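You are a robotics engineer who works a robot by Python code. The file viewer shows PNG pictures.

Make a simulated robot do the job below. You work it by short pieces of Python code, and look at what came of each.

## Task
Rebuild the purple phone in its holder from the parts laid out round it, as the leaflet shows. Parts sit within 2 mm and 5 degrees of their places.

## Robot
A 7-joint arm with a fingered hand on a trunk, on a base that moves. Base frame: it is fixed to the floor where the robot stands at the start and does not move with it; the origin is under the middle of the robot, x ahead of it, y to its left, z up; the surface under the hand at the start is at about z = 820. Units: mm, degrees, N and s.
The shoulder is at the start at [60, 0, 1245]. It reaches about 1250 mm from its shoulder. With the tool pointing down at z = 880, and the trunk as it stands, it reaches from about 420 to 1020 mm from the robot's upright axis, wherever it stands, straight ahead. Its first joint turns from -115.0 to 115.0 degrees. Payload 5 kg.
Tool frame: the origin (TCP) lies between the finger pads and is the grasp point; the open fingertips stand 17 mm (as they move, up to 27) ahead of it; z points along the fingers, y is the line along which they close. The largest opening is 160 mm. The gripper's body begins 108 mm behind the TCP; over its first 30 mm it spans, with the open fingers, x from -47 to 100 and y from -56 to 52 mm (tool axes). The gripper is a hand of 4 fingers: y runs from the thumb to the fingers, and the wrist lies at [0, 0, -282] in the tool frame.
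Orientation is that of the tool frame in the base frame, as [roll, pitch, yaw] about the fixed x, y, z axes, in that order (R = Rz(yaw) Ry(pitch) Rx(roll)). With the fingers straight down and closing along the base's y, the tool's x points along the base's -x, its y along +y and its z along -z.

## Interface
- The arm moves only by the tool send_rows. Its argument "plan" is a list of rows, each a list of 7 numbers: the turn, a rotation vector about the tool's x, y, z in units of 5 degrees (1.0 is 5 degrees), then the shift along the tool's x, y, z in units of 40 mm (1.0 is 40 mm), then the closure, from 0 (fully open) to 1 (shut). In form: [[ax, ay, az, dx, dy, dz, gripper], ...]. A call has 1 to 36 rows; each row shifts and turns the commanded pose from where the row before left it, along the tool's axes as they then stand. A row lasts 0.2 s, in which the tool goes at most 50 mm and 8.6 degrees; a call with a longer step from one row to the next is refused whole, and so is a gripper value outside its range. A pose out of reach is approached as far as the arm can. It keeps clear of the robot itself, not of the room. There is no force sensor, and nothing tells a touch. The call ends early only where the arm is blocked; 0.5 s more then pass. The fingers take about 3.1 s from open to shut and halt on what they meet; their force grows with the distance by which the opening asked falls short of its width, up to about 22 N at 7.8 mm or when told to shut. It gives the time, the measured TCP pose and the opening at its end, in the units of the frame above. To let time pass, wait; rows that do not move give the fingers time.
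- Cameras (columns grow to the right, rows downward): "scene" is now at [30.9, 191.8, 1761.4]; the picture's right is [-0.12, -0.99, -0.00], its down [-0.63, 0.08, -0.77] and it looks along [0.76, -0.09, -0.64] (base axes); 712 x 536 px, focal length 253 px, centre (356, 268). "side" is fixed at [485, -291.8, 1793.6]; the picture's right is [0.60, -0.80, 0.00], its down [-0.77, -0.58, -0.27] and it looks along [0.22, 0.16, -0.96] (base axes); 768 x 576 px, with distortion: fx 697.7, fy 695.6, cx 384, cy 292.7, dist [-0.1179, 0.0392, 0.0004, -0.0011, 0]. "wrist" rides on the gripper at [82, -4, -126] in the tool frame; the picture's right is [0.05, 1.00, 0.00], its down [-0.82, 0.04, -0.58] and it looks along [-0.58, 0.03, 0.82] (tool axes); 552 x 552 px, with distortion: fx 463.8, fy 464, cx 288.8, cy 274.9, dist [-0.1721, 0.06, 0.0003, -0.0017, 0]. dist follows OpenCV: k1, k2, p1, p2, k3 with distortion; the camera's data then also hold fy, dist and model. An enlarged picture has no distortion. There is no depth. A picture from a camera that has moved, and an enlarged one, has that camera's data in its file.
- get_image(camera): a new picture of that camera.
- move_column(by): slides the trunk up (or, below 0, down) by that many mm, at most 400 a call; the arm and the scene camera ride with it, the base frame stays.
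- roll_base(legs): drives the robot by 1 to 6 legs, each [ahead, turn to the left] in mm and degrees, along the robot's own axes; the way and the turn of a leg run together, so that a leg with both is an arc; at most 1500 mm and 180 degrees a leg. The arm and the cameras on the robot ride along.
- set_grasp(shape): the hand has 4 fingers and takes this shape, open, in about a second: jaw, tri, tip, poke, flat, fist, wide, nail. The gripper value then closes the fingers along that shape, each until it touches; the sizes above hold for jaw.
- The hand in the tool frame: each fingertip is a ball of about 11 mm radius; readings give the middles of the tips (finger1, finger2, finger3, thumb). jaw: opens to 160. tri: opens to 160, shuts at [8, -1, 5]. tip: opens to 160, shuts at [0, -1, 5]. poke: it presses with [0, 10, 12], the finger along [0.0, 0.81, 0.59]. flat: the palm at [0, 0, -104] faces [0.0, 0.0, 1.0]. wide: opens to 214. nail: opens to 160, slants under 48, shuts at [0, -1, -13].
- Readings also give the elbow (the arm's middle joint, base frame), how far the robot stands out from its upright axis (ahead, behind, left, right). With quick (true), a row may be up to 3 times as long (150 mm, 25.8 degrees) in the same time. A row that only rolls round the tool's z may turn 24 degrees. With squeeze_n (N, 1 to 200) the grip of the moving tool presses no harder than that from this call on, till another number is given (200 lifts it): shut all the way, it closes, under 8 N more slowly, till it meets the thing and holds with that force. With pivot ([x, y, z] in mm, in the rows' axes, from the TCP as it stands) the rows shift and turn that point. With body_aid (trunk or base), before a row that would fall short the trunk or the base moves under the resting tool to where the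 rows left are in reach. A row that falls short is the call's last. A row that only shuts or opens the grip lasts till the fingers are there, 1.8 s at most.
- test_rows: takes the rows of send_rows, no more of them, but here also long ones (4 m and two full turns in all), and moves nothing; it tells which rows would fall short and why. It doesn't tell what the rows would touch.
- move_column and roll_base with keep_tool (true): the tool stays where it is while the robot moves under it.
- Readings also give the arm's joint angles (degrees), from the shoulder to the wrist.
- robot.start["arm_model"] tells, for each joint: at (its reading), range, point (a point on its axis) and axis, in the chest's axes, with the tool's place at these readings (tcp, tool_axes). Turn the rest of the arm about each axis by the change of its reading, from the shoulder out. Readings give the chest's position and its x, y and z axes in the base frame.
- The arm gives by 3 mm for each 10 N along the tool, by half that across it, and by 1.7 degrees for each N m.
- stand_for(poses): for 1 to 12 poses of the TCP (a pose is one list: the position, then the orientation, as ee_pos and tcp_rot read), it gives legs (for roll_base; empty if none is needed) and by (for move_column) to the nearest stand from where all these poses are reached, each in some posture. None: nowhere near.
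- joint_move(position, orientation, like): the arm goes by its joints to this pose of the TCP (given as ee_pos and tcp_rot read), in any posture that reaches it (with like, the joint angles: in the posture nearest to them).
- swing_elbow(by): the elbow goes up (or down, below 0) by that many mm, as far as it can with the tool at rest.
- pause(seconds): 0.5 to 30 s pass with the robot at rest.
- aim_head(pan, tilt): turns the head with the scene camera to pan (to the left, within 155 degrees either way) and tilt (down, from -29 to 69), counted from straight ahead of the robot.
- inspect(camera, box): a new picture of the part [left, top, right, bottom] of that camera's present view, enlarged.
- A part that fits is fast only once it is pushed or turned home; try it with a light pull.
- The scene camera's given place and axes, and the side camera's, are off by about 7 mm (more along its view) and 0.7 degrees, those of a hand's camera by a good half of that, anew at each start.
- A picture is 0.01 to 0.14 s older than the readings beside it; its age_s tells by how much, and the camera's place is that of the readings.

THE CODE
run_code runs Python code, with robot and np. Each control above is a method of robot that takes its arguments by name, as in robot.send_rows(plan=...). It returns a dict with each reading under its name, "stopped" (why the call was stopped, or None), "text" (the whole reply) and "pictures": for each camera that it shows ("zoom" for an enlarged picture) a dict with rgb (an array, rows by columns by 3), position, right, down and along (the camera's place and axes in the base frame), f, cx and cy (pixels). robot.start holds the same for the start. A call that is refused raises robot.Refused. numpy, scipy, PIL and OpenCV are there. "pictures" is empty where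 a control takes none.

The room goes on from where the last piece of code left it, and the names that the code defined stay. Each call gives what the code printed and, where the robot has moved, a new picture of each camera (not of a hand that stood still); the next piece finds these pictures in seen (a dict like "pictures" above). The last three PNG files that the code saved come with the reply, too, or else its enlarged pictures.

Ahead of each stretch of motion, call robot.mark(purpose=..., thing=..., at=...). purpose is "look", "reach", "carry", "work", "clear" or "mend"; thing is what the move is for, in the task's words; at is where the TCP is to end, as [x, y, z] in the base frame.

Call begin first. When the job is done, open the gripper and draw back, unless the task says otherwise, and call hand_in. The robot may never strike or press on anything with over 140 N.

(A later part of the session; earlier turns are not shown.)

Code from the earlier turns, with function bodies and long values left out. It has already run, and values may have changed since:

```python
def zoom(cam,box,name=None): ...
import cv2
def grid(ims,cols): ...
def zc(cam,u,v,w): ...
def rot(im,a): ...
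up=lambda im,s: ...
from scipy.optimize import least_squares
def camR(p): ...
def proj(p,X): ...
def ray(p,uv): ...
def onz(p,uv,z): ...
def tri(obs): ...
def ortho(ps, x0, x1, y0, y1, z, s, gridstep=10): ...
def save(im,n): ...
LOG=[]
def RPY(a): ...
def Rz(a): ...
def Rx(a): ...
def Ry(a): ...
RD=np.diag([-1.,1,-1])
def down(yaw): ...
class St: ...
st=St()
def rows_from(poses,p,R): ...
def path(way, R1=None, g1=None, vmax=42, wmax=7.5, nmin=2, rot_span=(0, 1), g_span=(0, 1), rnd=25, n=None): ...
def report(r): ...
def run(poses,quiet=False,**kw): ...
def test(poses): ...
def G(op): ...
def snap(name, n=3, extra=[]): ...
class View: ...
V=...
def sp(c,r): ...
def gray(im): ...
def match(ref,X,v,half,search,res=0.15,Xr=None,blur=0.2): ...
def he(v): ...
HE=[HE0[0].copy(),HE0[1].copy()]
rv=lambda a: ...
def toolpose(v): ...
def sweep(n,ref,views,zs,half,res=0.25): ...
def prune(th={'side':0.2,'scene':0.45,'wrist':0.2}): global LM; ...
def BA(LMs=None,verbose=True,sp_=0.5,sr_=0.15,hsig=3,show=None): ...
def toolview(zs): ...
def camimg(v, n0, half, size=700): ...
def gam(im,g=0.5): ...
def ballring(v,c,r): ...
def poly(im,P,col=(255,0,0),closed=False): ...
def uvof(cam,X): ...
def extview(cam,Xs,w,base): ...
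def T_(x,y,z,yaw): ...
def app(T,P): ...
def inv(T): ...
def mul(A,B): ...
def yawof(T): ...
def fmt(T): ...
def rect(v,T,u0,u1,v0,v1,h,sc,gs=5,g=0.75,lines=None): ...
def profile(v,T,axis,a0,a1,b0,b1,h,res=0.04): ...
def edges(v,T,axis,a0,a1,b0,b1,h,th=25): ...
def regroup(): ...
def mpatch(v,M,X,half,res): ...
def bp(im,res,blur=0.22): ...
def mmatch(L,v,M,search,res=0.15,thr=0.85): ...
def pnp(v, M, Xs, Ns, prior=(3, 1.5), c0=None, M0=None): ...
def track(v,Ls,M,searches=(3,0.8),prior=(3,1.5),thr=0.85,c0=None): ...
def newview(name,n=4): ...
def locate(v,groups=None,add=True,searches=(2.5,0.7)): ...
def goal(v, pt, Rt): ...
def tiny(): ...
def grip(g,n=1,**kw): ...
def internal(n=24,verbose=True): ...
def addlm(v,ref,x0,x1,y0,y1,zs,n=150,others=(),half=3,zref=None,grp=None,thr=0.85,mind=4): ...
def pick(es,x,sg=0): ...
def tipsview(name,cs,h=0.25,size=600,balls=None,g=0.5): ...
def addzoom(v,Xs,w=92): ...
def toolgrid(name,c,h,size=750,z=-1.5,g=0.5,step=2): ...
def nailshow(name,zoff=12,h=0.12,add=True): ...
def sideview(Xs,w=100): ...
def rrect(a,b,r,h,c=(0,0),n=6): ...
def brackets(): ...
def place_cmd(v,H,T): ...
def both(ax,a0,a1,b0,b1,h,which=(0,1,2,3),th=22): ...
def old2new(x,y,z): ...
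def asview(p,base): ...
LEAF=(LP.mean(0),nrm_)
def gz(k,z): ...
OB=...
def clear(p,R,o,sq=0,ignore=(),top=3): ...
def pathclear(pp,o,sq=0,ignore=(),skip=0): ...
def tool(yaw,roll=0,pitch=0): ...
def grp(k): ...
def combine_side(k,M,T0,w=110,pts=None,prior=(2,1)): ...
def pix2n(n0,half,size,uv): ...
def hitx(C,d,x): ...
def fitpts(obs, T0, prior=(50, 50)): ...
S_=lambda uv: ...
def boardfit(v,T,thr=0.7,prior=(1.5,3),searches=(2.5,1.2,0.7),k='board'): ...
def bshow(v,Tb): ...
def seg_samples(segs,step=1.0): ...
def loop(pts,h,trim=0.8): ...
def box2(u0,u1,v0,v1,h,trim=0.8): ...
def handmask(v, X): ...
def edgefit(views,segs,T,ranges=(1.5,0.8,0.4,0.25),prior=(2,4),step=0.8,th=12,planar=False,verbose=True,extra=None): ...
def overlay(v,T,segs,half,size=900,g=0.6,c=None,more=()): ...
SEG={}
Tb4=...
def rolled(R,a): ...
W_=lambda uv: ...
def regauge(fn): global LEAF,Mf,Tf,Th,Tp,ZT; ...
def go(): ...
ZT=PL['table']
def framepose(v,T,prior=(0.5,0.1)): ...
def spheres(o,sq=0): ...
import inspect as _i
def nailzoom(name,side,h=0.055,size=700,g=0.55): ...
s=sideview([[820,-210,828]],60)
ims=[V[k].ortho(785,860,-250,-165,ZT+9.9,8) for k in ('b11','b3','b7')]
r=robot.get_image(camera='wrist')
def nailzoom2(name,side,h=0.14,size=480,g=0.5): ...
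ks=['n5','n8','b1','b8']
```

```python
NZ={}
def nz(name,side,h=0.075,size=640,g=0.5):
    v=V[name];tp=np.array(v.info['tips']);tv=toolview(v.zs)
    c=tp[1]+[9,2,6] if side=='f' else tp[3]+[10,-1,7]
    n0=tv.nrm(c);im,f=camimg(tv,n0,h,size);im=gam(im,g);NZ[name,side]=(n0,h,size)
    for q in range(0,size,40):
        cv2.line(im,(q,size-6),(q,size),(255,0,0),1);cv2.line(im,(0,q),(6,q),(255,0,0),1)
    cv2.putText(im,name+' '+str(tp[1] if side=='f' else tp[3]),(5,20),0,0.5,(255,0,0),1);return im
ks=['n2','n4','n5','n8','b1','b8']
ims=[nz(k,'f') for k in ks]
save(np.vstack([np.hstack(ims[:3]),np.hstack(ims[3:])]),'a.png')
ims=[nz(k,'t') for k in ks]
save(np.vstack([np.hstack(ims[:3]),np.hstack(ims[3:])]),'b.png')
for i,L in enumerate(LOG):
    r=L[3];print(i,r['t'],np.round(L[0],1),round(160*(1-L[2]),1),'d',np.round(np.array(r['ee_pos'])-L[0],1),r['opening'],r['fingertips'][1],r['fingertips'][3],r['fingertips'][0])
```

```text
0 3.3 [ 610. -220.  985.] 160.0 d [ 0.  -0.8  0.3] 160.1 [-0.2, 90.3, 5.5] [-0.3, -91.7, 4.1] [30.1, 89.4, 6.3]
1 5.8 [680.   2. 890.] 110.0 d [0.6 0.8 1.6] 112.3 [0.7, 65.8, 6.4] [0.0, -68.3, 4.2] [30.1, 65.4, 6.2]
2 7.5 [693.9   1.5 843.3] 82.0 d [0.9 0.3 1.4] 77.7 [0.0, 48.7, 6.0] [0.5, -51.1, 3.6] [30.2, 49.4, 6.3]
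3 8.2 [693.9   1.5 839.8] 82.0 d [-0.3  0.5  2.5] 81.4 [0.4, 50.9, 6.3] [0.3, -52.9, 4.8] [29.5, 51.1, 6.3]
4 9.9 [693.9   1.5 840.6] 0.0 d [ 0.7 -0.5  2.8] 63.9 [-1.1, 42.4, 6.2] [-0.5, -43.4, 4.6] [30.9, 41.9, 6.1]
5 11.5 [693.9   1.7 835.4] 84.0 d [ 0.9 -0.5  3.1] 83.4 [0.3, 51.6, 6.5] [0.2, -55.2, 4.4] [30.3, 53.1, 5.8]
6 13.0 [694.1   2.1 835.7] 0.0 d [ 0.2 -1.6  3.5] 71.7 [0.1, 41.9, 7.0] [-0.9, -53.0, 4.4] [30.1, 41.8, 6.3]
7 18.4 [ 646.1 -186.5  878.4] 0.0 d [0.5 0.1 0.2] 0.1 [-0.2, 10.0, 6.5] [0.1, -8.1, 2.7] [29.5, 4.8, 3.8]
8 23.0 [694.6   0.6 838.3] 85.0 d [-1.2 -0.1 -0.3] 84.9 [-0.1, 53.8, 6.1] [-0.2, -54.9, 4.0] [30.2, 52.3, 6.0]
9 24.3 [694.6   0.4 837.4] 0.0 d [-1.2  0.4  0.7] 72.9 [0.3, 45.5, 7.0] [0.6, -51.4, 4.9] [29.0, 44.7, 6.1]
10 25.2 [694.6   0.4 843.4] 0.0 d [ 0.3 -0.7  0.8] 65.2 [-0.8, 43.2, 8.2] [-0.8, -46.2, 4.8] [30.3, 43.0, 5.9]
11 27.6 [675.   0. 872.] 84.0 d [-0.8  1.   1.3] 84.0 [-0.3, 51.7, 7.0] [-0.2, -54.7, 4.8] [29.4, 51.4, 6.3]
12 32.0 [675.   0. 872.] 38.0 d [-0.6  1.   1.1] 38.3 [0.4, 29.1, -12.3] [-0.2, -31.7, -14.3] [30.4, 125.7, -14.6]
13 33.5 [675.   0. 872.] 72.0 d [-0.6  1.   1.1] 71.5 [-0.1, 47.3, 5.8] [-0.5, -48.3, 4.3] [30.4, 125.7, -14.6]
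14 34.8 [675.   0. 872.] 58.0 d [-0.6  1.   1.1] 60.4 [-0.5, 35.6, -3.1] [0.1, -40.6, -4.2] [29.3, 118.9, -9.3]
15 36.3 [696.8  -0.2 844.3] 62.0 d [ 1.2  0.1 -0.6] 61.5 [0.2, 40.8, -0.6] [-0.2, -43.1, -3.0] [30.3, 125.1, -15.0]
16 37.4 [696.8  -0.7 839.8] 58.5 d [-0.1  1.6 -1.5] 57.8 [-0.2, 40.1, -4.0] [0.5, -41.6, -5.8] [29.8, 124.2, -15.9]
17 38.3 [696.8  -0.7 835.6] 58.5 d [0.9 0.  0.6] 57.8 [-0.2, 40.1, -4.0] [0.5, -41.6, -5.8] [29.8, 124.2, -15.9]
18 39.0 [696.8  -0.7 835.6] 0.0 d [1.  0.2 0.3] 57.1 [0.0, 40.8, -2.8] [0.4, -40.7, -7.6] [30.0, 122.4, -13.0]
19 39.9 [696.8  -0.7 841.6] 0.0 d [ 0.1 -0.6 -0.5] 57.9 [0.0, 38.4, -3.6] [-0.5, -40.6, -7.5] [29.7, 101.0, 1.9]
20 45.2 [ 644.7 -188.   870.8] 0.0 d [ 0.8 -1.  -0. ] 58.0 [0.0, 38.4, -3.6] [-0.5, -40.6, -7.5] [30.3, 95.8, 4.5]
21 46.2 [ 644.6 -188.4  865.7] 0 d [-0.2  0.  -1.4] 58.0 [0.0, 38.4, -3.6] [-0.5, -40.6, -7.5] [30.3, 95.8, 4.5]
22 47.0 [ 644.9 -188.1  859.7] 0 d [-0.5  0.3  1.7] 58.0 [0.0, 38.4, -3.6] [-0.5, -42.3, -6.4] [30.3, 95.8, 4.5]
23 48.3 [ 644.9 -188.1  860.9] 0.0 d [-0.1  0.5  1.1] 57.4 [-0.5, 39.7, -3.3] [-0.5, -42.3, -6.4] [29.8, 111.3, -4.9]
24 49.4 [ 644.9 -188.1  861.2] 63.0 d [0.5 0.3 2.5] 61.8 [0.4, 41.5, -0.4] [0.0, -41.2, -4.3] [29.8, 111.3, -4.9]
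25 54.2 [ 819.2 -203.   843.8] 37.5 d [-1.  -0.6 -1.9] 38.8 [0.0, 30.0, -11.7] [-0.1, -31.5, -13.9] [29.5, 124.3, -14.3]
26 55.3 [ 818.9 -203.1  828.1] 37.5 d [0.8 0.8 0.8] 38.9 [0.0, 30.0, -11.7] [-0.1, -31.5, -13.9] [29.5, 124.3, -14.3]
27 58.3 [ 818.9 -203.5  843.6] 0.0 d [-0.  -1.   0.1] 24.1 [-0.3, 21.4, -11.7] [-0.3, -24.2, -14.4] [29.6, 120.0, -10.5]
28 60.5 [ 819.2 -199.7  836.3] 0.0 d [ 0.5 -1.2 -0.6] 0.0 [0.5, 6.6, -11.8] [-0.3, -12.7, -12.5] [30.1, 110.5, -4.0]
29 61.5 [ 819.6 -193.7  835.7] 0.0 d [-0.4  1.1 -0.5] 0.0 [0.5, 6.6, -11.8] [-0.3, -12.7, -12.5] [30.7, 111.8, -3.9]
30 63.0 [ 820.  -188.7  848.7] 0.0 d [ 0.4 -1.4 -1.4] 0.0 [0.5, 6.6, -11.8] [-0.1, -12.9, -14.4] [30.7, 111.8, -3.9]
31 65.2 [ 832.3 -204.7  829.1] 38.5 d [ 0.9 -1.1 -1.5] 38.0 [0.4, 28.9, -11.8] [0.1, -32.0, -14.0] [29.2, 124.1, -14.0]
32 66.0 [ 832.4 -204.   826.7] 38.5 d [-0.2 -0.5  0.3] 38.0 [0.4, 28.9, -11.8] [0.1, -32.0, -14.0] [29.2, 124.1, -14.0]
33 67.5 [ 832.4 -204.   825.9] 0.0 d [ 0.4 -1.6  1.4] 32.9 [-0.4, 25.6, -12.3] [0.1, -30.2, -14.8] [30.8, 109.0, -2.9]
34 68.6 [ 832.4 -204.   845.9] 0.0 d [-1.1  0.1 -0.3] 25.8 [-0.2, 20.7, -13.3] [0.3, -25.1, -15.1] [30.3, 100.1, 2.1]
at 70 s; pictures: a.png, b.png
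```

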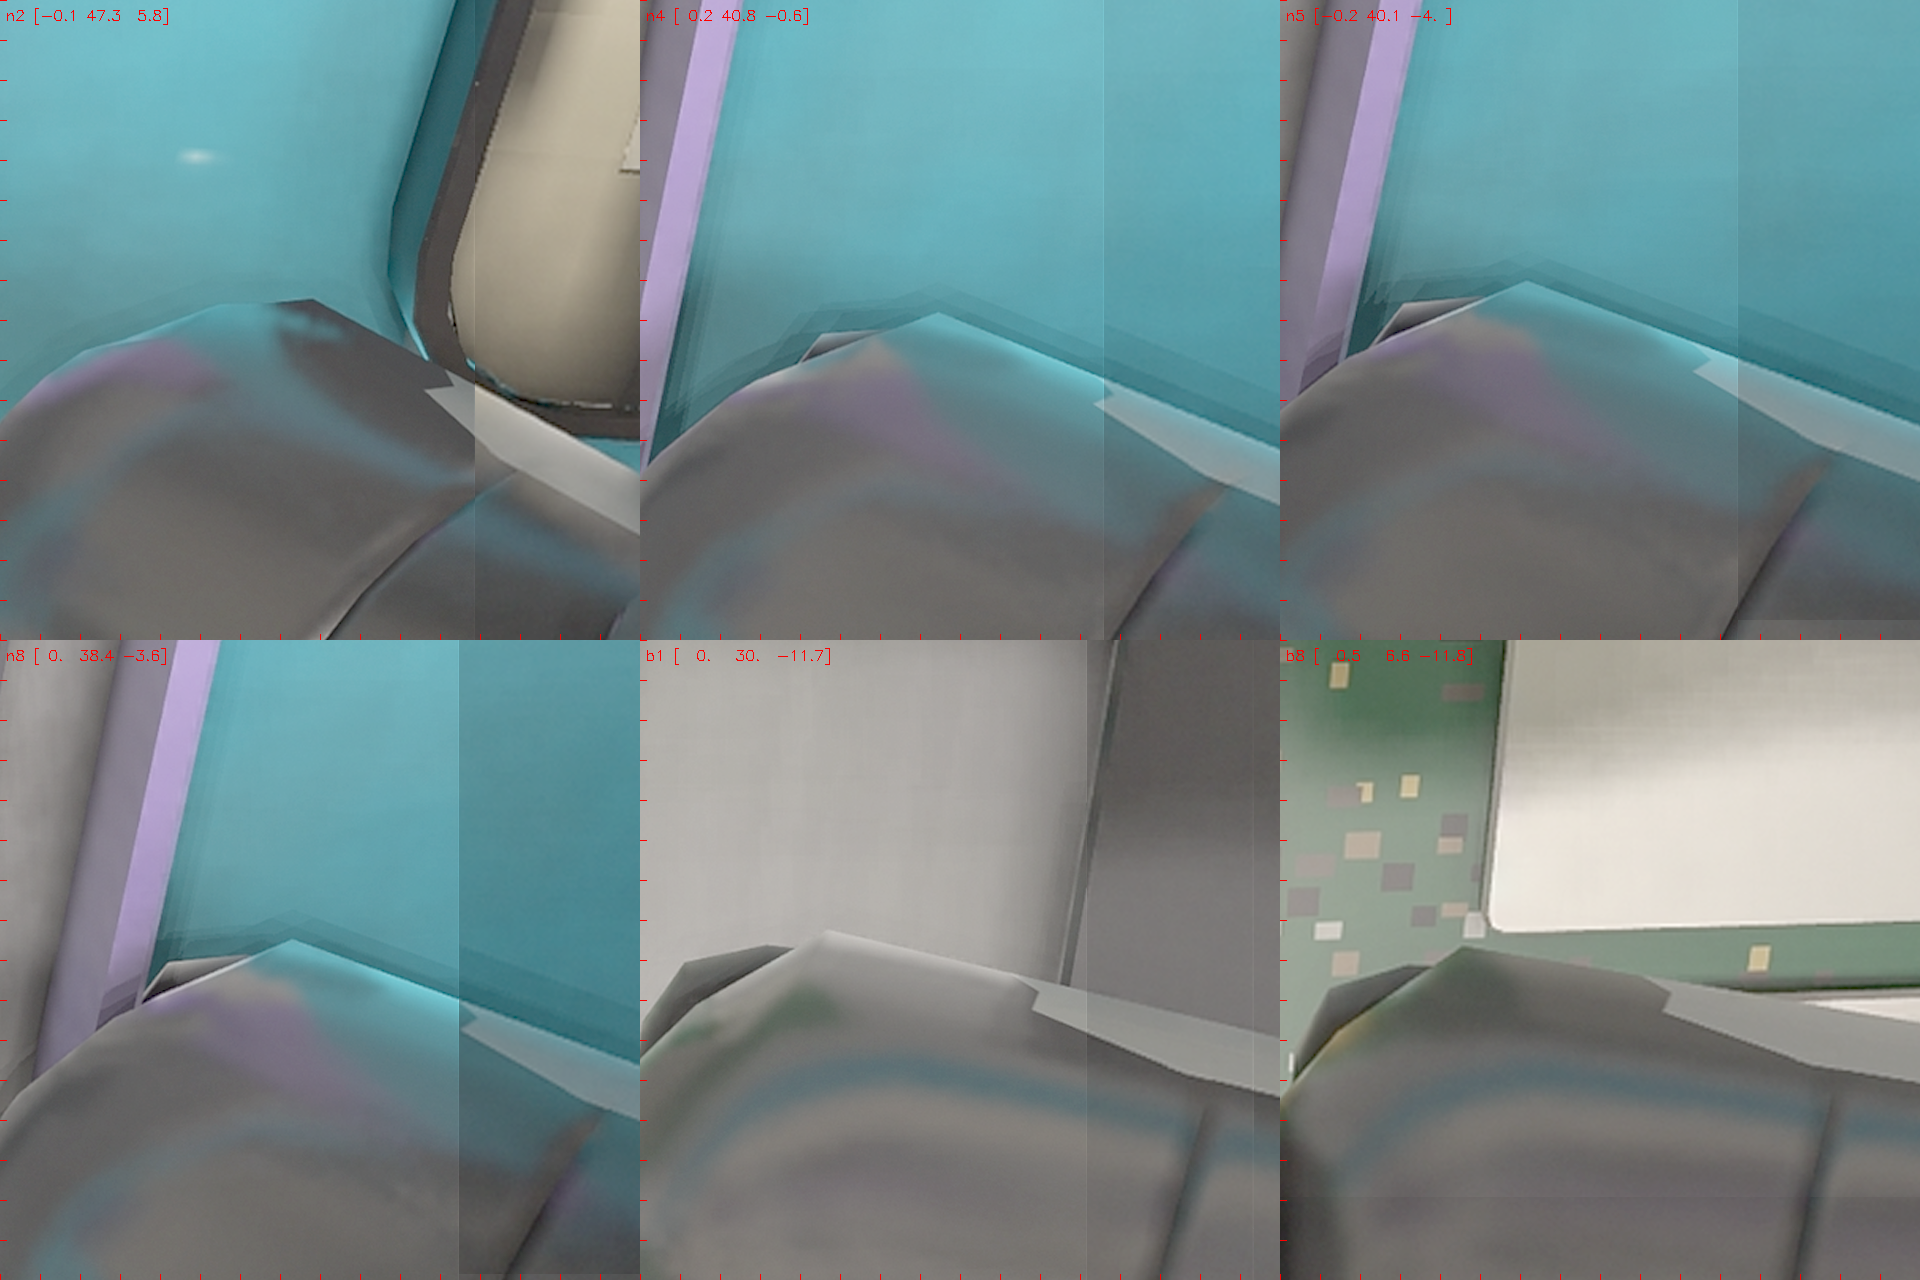

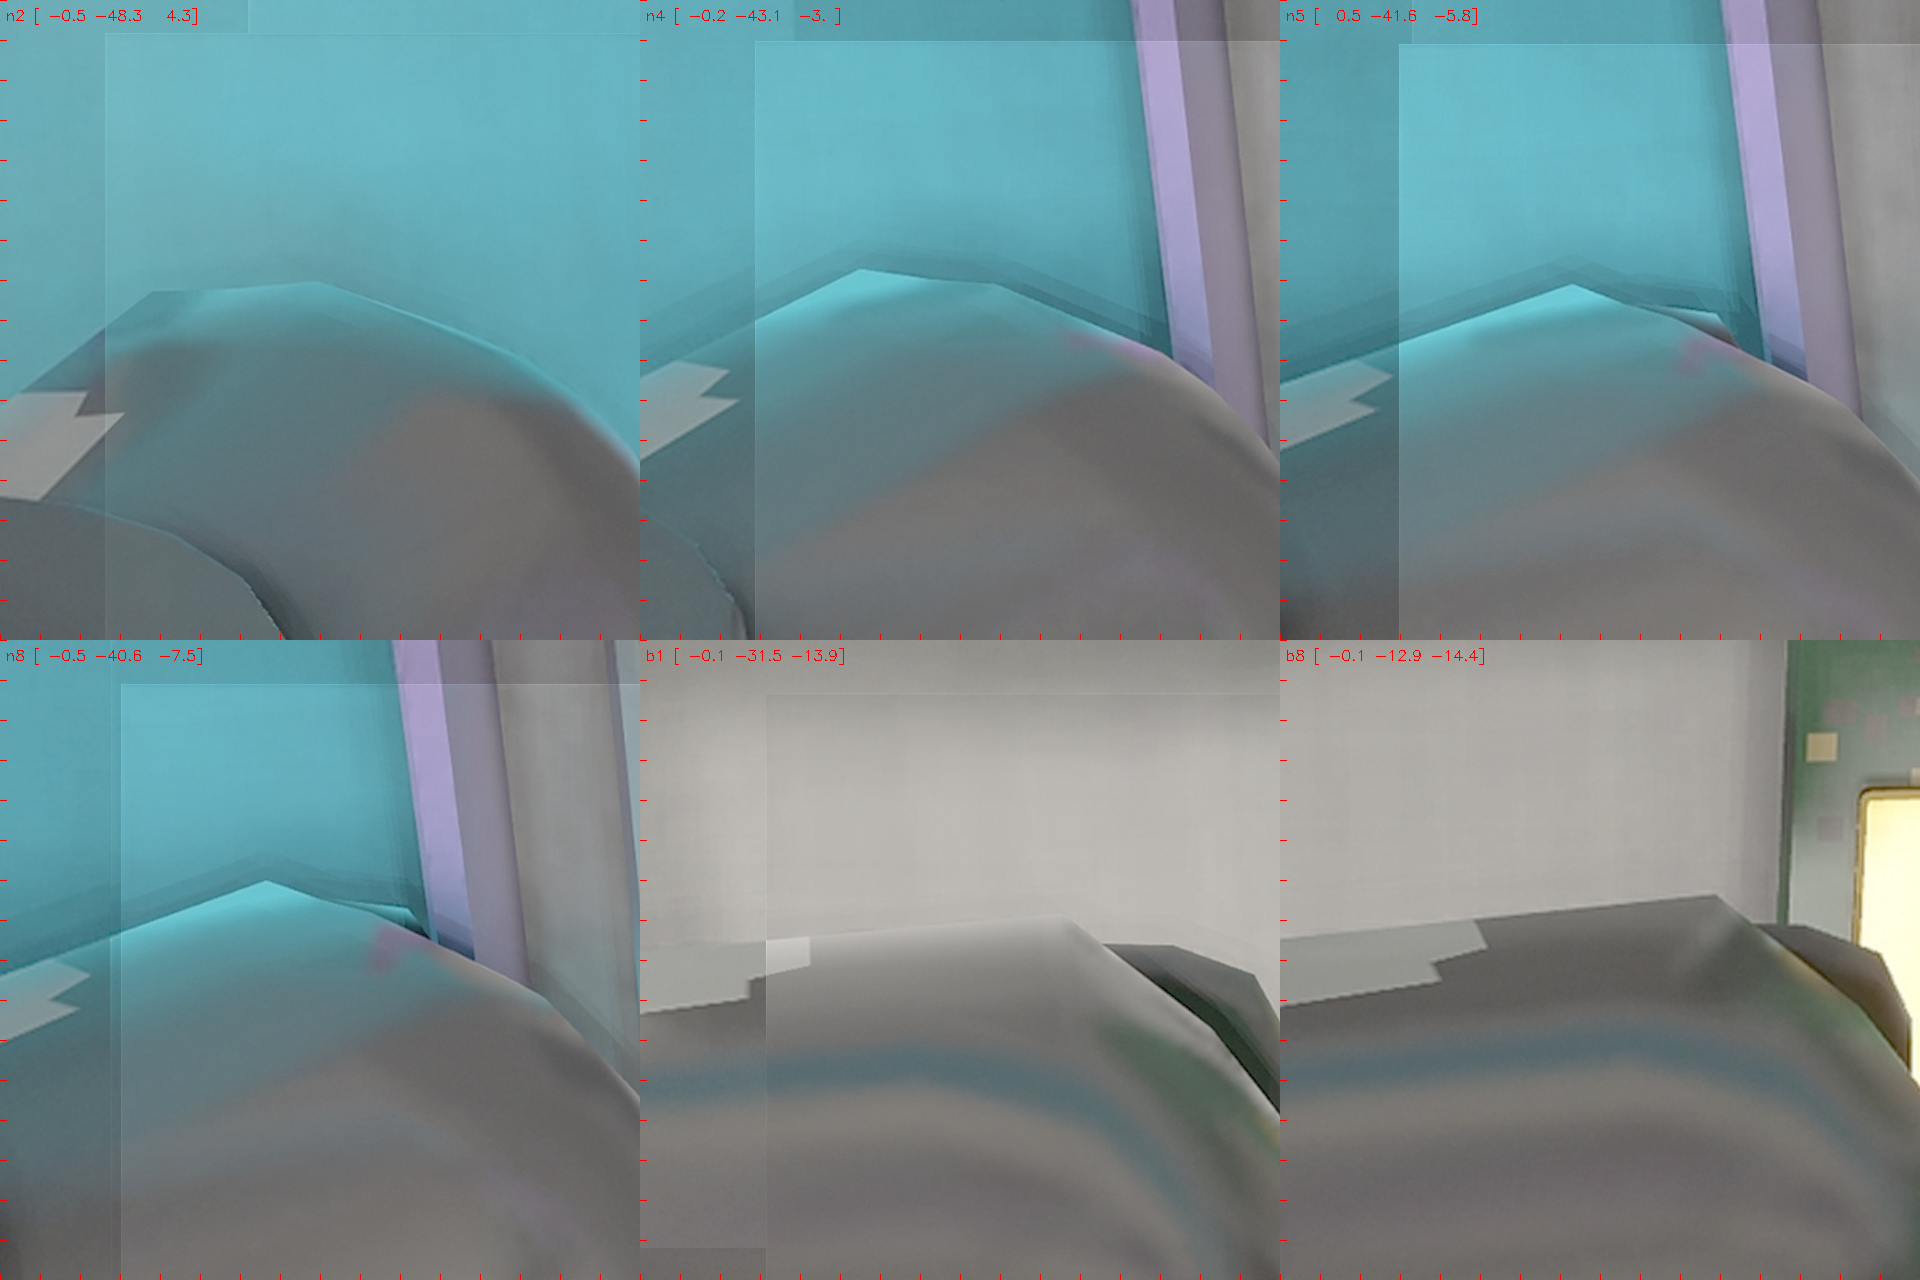

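```python
PK={'f':{'n2':dict(P=(313,299),N1=(424,391),N2=(453,385),K=(495,456)),
'n4':dict(P=(299,312),B=(182,334),N1=(453,404),N2=(474,395),K=(563,474)),
'n5':dict(P=(247,281),B=(123,303),N1=(413,371),N2=(431,359),K=(535,443)),
'n8':dict(P=(293,299),B=(168,321),N1=(460,390),N2=(476,378),K=(580,462)),
'b1':dict(P=(188,290),B=(45,323),N1=(392,368),N2=(399,350),K=(541,434),C=(125,305)),
'b8':dict(P=(184,306),B=(49,349),N1=(382,371),N2=(391,352),K=(534,426),C=(129,325))},
't':{'n2':dict(P=(153,292),T1=(88,393),T2=(75,417),T3=(126,412)),
'n4':dict(P=(220,269),T1=(90,370),T2=(60,396),T3=(101,400)),
'n5':dict(P=(293,284),T1=(113,376),T2=(68,400),T3=(98,410),B=(438,314)),
'n8':dict(P=(266,240),T1=(91,335),T2=(48,359),T3=(80,368),B=(409,268)),
'b1':dict(P=(428,273),T1=(170,326),T2=(110,342),T3=(109,358),C=(535,306),B=(615,335)),
'b8':dict(P=(437,255),T1=(207,307),T2=(152,324),T3=(161,342),C=(525,286),B=(602,314))}}
tv=toolview(V['b1'].zs)
for sd_ in 'ft':
    vs_=list(PK[sd_]);nm_=sorted({k for d in PK[sd_].values() for k in d});sg=1 if sd_=='f' else -1
    c0=np.array([V[k].info['tips'][1 if sd_=='f' else 3] for k in vs_],float)
    th0=np.array([-(c[2]-c0[4,2])/18*40*sg for c in c0])*-1
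    def f(x):
        C=x[:3*len(vs_)].reshape(-1,3);th=x[3*len(vs_):4*len(vs_)];Pp=x[4*len(vs_):].reshape(-1,3);e=[]
        for i,k in enumerate(vs_):
            for n_,uv in PK[sd_][k].items():
                X=C[i]+Rx(th[i])@Pp[nm_.index(n_)];e+=list((tv.nrm(X)-pix2n(*NZ[k,sd_],uv))*145/0.06)
        return np.r_[e,C[:,0]/0.1,((C[:,1:]-c0[:,1:])/0.6).ravel(),th[4]/0.01,(Pp.ravel())/50]
    best=None
    for s_ in (1,-1):
        so=least_squares(f,np.r_[c0.ravel(),s_*th0,np.tile([7,0,8.],len(nm_))],loss='soft_l1')
        if best is None or so.cost<best.cost: best=so
    x=best.x;sdv=np.sqrt(np.diag(np.linalg.inv(best.jac.T@best.jac)));print(sd_,best.cost,'theta',np.round(x[18:24],1),'\nC',np.round(x[:18].reshape(-1,3),1).tolist())
    for j,n_ in enumerate(nm_): print(n_,np.round(x[24+3*j:27+3*j],1),np.round(sdv[24+3*j:27+3*j],1),round(np.linalg.norm(x[24+3*j:27+3*j]),1))
tiny()
```

```text
f 8.194103270486293 theta [-33.  -19.3 -15.1 -15.2   0.    8.4] 
C [[-0.0, 46.8, 6.0], [-0.0, 41.3, -1.3], [0.0, 39.6, -3.6], [0.0, 39.3, -3.9], [-0.0, 29.4, -11.6], [0.0, 6.8, -11.6]]
B [ 6.  -5.3  9.7] [1.1 0.4 1.9] 12.6
C [ 6.  -2.4 11. ] [1.7 0.6 2.8] 12.8
K [10.8  7.5 -2.9] [1.  0.4 1.7] 13.4
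N1 [9.9 3.9 1.8] [1.  0.4 1.8] 10.8
N2 [9.6 4.5 3.3] [1.  0.4 1.8] 11.1
P [ 9.4 -1.6  6.7] [1.  0.4 1.9] 11.6
t 5.24732105753631 theta [58.2 42.3 28.9 30.5 -0.   0.7] 
C [[-0.0, -47.9, 3.8], [0.0, -43.1, -2.8], [-0.0, -41.4, -6.1], [0.0, -41.1, -6.7], [-0.0, -31.7, -14.4], [0.0, -12.6, -13.8]]
B [ 6.8  7.5 12.3] [0.6 0.4 1.1] 15.9
C [ 7.7  4.9 12.4] [0.7 0.4 1.2] 15.4
P [10.6  2.3  9.3] [0.6 0.3 1. ] 14.3
T1 [11.4 -4.5  4.4] [0.6 0.3 1. ] 13.0
T2 [11.5 -6.1  3.2] [0.6 0.3 1. ] 13.4
T3 [12.1 -5.5  1.3] [0.6 0.3 1. ] 13.4
at 70 s; pictures: t.png
```

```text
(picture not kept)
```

```python
v=newview('b12');locate(v)
s=sideview([[820,-210,828],[805,-215,828]],60)
T0=(np.array([820.5,-211,829.]),Rz(-103)@Ry(19))
Tb=boardfit(v,T0,prior=(3,6),searches=(4,2.5,1.2,0.7),thr=0.6);print(fmt(Tb))
Tb=edgefit([v,s],SEG['board'],Tb);print(fmt(Tb))
for P in ([21.6,24.25,-1],[21.6,-17.5,-1],[-21.6,24.25,-1],[-21.6,-24.25,-1]): print(P,np.round(app(Tb,P)-[0,0,ZT],2))
save(np.hstack([overlay(v,Tb,SEG['board'],38),overlay(s,Tb,SEG['board'],38)]),'a.png')
for L in LOG[::3]: print(np.round(yawof((0,L[1]@RD.T)),1),L[3]['joint angles'])
print([(j['range']) for j in robot.start['arm_model']['joints']] if 'joints' in robot.start['arm_model'] else robot.start['arm_model'])
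```

```text
n=31 good=29 med=0.035 sd [0.03 0.03 0.05 0.02 0.02 0.01]
  b12 tool [ 831.73 -204.05  844.59] | -meas [ 0.43 -0.15 -1.01] [-0.06  0.1   0.05] | -cmd [-0.66 -0.07 -1.27] [-0.08  0.15  0.21]
  n=25 good=21 med=0.043 sd [0.1  0.02 0.15 0.15 0.14 0.05]
[ 821.31 -211.89  830.94] rpy [  -2.5    17.96 -103.25]
  edgefit n [205, 217] inl [134, 107] sd [0.02 0.01 0.03 0.1  0.09 0.05]
[ 820.95 -211.71  830.14] rpy [  -4.04   15.33 -103.28]
[21.6, 24.25, -1] [ 839.8  -236.83    1.52]
[21.6, -17.5, -1] [ 799.09 -228.02    4.36]
[-21.6, 24.25, -1] [ 849.37 -196.28   12.95]
[-21.6, -24.25, -1] [ 802.08 -186.05   16.24]
0.0 [38.5, 35.4, 20.7, 114.5, -21.6, 33.8, -93.1]
-2.1 [11.7, 51.4, 14.3, 106.6, -24.2, 24.4, -68.2]
-2.1 [11.0, 51.7, 13.6, 106.4, -24.4, 24.3, -67.7]
-2.3 [10.9, 51.8, 14.0, 106.3, -26.0, 24.9, -65.8]
-2.3 [11.6, 47.3, 14.6, 110.2, -25.7, 25.4, -65.7]
-2.8 [10.5, 51.4, 13.5, 105.9, -25.0, 25.7, -66.2]
-2.8 [10.3, 52.1, 13.2, 105.7, -25.3, 25.0, -66.1]
-93.9 [15.4, 47.0, -3.1, 110.1, 5.6, 23.0, -18.6]
-93.9 [15.2, 47.3, -3.2, 109.7, 5.5, 23.3, -18.4]
175.6 [-1.6, 64.2, -26.8, 79.5, 33.9, 44.0, 58.1]
175.6 [-8.1, 65.0, -31.5, 80.7, 30.9, 42.3, 64.0]
174.0 [-0.1, 65.8, -25.1, 77.5, 35.1, 42.9, 58.3]
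{'at': [71.93, 33.87, 24.15, 97.14, -16.62, 52.53, -131.22], 'range': [[-112.0, 112.0], [-18.0, 155.0], [-147.0, 147.0], [2.0, 147.0], [-164.0, 164.0], [-115.0, 115.0], [-172.0, 172.0]], 'point': [[59.9, 0.2, -99.9], [59.9, 0.2, 0.1], [85.8, -79.1, 124.4], [173.2, -289.9, 392.6], [272.1, -392.9, 335.9], [459.3, -556.8, 145.4], [459.4, -556.8, 75.4]], 'axis': [[0.0, -0.0002, -1.0], [0.9507, 0.3102, 0.0], [0.1728, -0.5298, 0.8304], [0.7622, 0.6059, 0.2279], [0.5976, -0.523, -0.6077], [0.6591, 0.7521, 0.0008], [0.0011, 0.0002, -1.0]], 'slides': [False, False, False, False, False, False, False], 'tcp': [459.6, -556.7, -136.3], 'tool_axes': [[-1.0, 0.0001, -0.0011], [0.0001, 1.0, 0.0002], [0.0011, 0.0002, -1.0]]}
at 70 s; pictures: a.png
```

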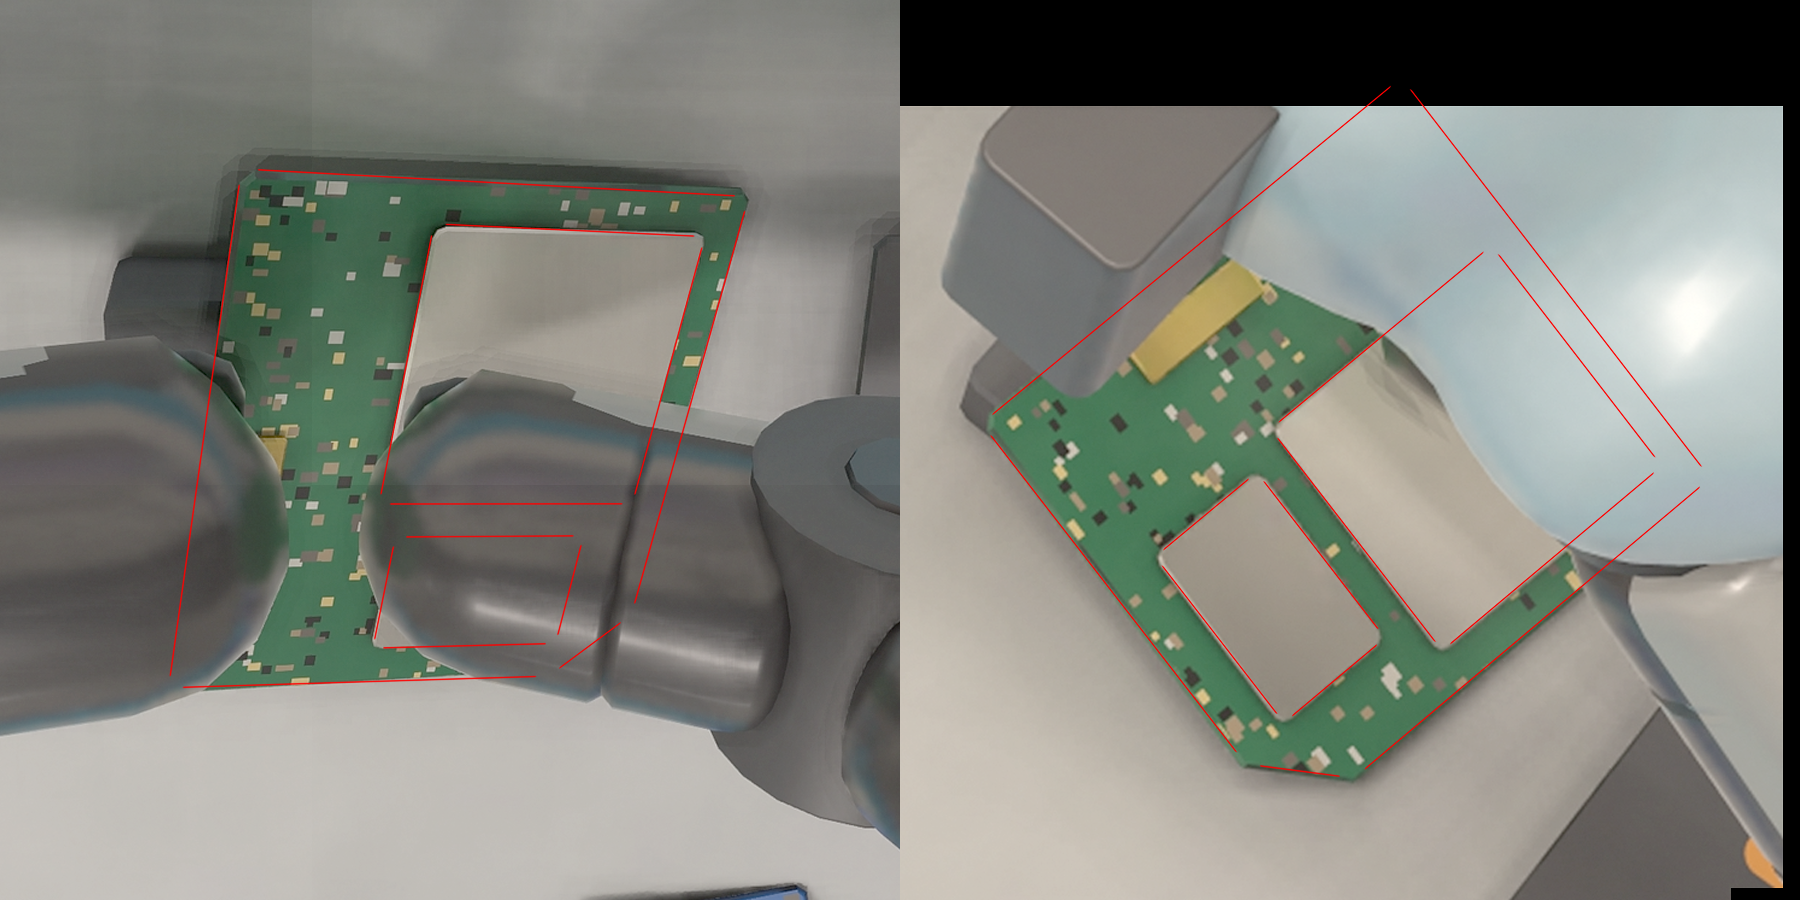

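```python
SHAPE='nail'
_sph_nail=spheres
def spheres(o,sq=0):
    if SHAPE=='nail': return _sph_nail(o,sq)
    k=0 if sq==0 else min(3.7*sq,20);sp_=np.array([30,124.5-1.35*k,-15+k*0.93]);S=[]
    a=np.array([0,o/2+11,6.]);c=np.array([0,-o/2-13,4.]);w_=np.clip((o-72)/88,-1,1)
    b=np.array([0,o/2+22.5-20*max(w_,0),-17.5]);d=np.array([0,-o/2-21.5+20*max(w_,0),-20])
    fm=np.array([0,72+0.3*(o-72)*(1 if o<72 else 0.2),-52]);tm=np.array([0,-78-0.3*(o-72)*(1 if o<72 else 0.1),-56])
    for w in (0,.33,.66,1): S+=[('ftip' if w==0 else 'fk',a+(b-a)*w,11+0.8*w),('ttip' if w==0 else 'tk',c+(d-c)*w,13+1.4*w)]
    for w in (.5,1): S+=[('fm',b+(fm-b)*w,13),('tm',d+(tm-d)*w,14.4+2.6*w)]
    for sx in (1,-1):
        a=sp_*[sx,1,1];b=np.array([30*sx,50,-105.])
        for w in (0,.25,.5,.75): S.append(('spare',a+(b-a)*w+(np.array([0,5,-5]) if 0<w else 0),11 if w==0 else 13))
    for x in (-47,100):
        for y in (-56,52) if x<0 else (-22,18): S.append(('body',[x,y,-108],0))
    return S
def pathclear2(pp,sq=0,ignore=(),omin=0,lag=1):
    cs=[]
    for i,(q,Q,g) in enumerate(pp):
        o=max(160*(1-(pp[i-lag][2] if i>=lag else st.g)),omin);cs.append((clear(q,Q,o,sq,ignore,1)[0],i))
    print('path min',sorted(cs)[:4],'rows',len(pp))
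OB['board']=(Tb,21.6,24.3,17)
def pinch_pose(ct,cf,zt=4.,zf=6.,pitch=0,yoff=-1.):
    # tool pose that puts the thumb's and the finger's ball centres on ct and cf
    d=cf-ct;L=np.linalg.norm(d);yaw=np.degrees(np.arctan2(-d[0],d[1]));roll=np.degrees(np.arcsin(d[2]/L)+np.arcsin((zf-zt)/L))
    R=tool(yaw,roll,pitch);return (ct+cf)/2-R@np.array([0,yoff,(zt+zf)/2]),R,yaw,roll
ct=app(Tb,[-17,24.25+12.8,2.4]);cf=app(Tb,[-17,-24.25-11,0.5]);print(ct-[0,0,ZT],cf-[0,0,ZT])
pg,Rg,yw,ro=pinch_pose(ct,cf);print(pg,yw,ro)
SHAPE='tip'
for o in (48,56): print(o,clear(pg,Rg,o,0,ignore=('board',),top=6))
print(clear(pg,Rg,48,2,ignore=('board',),top=6))
SHAPE='nail'
im=V['n2'].info['full']['rgb'];save(cv2.resize(im,None,fx=2,fy=2),'a.png')
```

```text
[ 860.86045401 -204.22834225   14.13247002] [ 790.34454984 -188.45196367   17.21680761]
[ 824.97184897 -196.19905827  841.02400207] 77.38900663375352 4.028751616661773
48 [(-4.9, 'tm', 'leaflet'), (2.4, 'ttip', 'leaflet'), (3.0, 'tk', 'leaflet'), (7.4, 'tk', 'table'), (7.7, 'spare', 'brk'), (8.5, 'spare', 'frame')]
56 [(-7.0, 'tm', 'leaflet'), (-1.2, 'ttip', 'leaflet'), (-0.6, 'tk', 'leaflet'), (7.1, 'tk', 'table'), (7.7, 'spare', 'brk'), (8.5, 'spare', 'frame')]
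[(-4.9, 'tm', 'leaflet'), (2.4, 'ttip', 'leaflet'), (3.0, 'tk', 'leaflet'), (7.4, 'tk', 'table'), (11.9, 'spare', 'brk'), (12.9, 'fk', 'table')]
at 70 s; pictures: a.png
```

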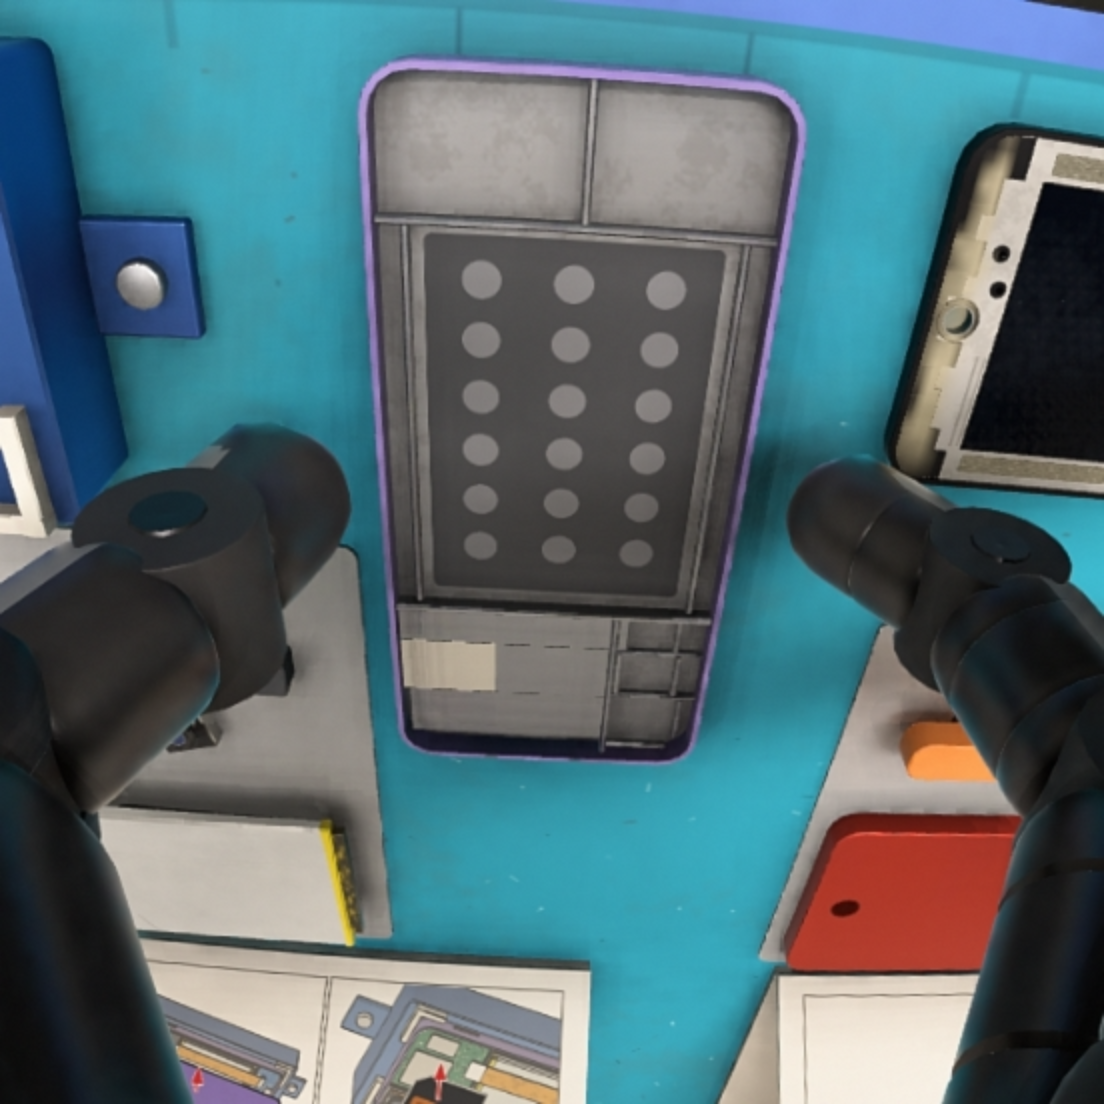

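```python
print(LEAF)
for nme in ('Tb0','Tb4','H5'):
    try: print(nme,fmt(globals()[nme]))
    except Exception as e: print(nme,e)
ims=[];TB={}
T=Tb4
for k in ('b4','b5','b6','b7'):
    v=V[k]
    if k=='b7': T=(np.array([820.3,-203.5,831.]),Rz(-95.8)@Ry(2)@Rx(-2))
    if k=='b6': T=(T[0]+[0,4,0],T[1])
    T=boardfit(v,T,prior=(3,6),searches=(4,2.5,1.2,0.7),thr=0.6);T=edgefit([v],SEG['board'],T,ranges=(0.8,0.4,0.25));TB[k]=T
    Tt=toolpose(v);tp=np.array(v.info['tips'])
    print(k,fmt(T),'tool',np.round(Tt[0],2),'finger in board',np.round(app(inv(T),app(Tt,tp[1])),1),'thumb',np.round(app(inv(T),app(Tt,tp[3])),1))
    ims.append(overlay(v,T,SEG['board'],42,size=700))
save(np.vstack([np.hstack(ims[:2]),np.hstack(ims[2:])]),'a.png')
```

```text
(array([ 945.7337848 , -207.81001722,  949.04438499]), array([-0.86017086,  0.06522362,  0.50581811]))
Tb0 [ 819.18 -203.06  831.3 ] rpy [ -0.05   0.1  -94.28]
Tb4 [ 818.61 -216.35  834.35] rpy [ -0.74  32.24 -95.15]
H5 [ 0.42 15.44  5.83] rpy [177.91 -20.24  90.63]
  n=21 good=13 med=0.091 sd [0.11 0.02 0.16 0.13 0.12 0.06]
  edgefit n [221] inl [163] sd [0.1  0.02 0.17 0.08 0.13 0.07]
b4 [ 819.67 -216.57  836.33] rpy [  1.78  33.3  -93.2 ] tool [ 818.66 -204.64  843.09] finger in board [-2.5 -1.9 20.9] thumb [-41.7  -1.5  -2.6]
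  n=5 good=3 med=0.055 sd [0.24 0.18 0.49 0.61 0.67 0.51]
  edgefit n [132] inl [82] sd [0.2  0.06 0.39 0.24 0.18 0.11]
b5 [ 820.96 -215.27  833.74] rpy [ 16.25  22.2  -83.6 ] tool [ 819.28 -200.13  835.64] finger in board [-13.4   2.    9.3] thumb [-31.3   2.8   1.8]
  n=8 good=4 med=0.188 sd [0.15 0.06 0.25 0.2  0.19 0.1 ]
  edgefit n [117] inl [61] sd [0.18 0.08 0.29 0.17 0.17 0.12]
b6 [ 820.87 -208.91  835.38] rpy [ 10.14  21.2  -86.46] tool [ 819.8  -193.41  835.41] finger in board [-13.5   1.    7.9] thumb [-31.2   1.6   0.1]
  n=30 good=21 med=0.064 sd [0.1  0.03 0.17 0.17 0.19 0.06]
  edgefit n [242] inl [181] sd [0.07 0.03 0.13 0.17 0.15 0.07]
b7 [ 821.   -203.29  831.83] rpy [ -0.88   0.62 -95.26] tool [ 820.4  -189.22  847.58] finger in board [-9.4 -1.7 28.2] thumb [-29.   -2.6  27.9]
at 70 s; pictures: a.png
```

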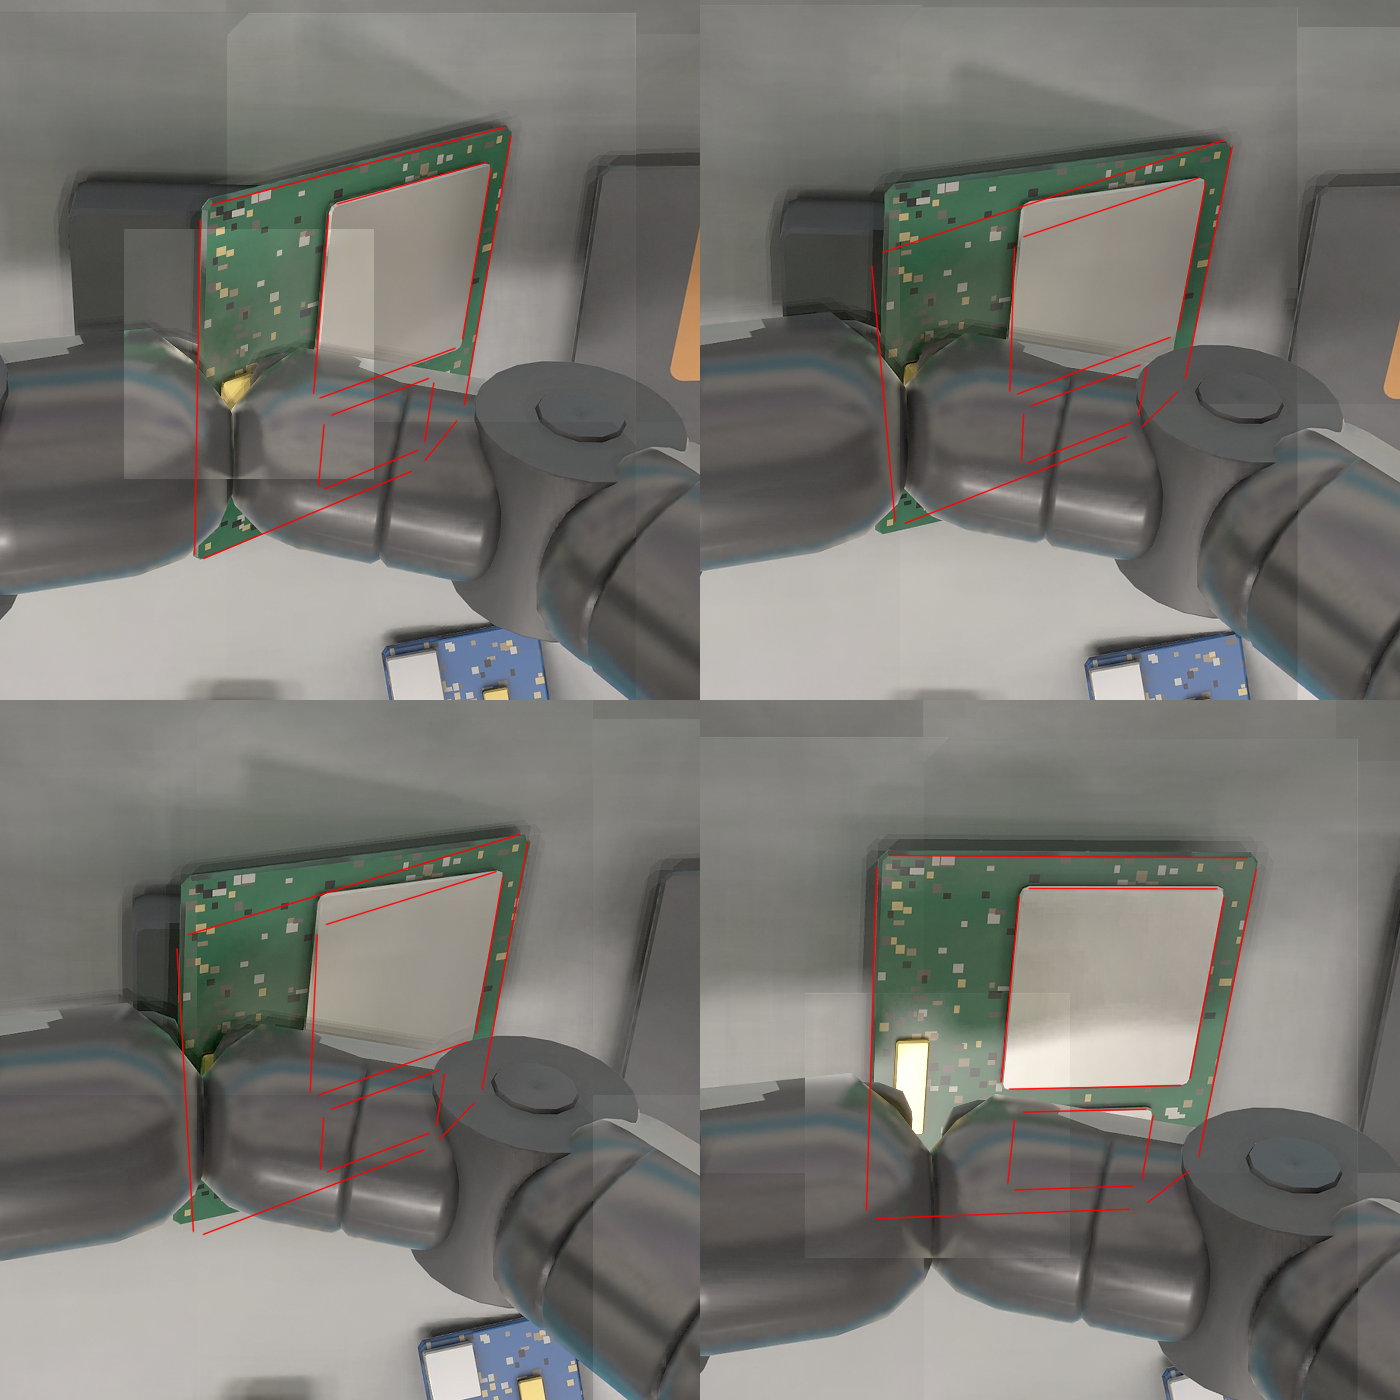

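```python
v=V['b12']
Rt=tool(-193.3,3.0,0)
cP=app(Tb,[-13,6,0]);ct=cP+Tb[1][:,2]*13+[0,0,5]
pt=ct-Rt@np.array([0,-36,4.]);print(cP-[0,0,ZT],pt)
pc,Rc=goal(v,pt,Rt)
robot.mark(purpose='mend',thing='main board',at=[round(float(a),1) for a in pt])
run(path([[pc[0]+2,pc[1]+8,864]],n=3),quiet=True)
r=robot.set_grasp(shape='tip');SHAPE='tip';st.g=0;st.last=r;print(r['opening'],r['fingertips'])
pp=path([[pc[0],pc[1],860],pc],Rc,G(46),n=12,g_span=(0,0.8));pathclear2(pp,ignore=('board',))
run(pp,squeeze_n=20)
v=newview('b13');locate(v)
Tb=edgefit([v],SEG['board'],boardfit(v,Tb),ranges=(0.8,0.4,0.25));print(fmt(Tb))
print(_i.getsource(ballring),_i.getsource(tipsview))
save(overlay(v,Tb,SEG['board'],60),'a.png')
```

```text
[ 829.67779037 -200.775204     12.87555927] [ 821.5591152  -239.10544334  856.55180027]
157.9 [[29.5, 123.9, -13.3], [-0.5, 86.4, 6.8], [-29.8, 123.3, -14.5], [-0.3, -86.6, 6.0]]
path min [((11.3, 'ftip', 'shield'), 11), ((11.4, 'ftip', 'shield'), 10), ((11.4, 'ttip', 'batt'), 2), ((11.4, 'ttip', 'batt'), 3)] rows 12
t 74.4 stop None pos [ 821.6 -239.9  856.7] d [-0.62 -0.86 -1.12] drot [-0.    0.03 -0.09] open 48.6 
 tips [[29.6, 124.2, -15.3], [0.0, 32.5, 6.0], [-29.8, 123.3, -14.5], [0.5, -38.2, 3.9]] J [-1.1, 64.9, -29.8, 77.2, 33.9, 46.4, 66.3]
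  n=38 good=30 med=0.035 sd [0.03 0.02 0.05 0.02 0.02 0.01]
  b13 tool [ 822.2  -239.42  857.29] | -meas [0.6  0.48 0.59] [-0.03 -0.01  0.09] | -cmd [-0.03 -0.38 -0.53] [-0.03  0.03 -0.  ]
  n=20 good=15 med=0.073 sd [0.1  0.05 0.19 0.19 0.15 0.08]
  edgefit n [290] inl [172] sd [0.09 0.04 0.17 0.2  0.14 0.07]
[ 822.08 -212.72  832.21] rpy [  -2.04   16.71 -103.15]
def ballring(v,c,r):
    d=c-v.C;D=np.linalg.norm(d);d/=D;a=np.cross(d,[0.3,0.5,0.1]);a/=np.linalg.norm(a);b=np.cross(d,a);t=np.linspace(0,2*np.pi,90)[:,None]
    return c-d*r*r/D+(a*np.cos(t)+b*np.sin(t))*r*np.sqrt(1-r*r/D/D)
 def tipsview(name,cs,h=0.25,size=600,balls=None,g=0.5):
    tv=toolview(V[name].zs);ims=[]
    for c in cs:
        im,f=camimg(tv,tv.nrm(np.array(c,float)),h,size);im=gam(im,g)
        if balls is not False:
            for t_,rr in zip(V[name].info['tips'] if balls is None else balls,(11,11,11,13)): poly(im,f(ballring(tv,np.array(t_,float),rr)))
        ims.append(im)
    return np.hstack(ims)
at 74 s; pictures: scene, wrist, side, a.png
```

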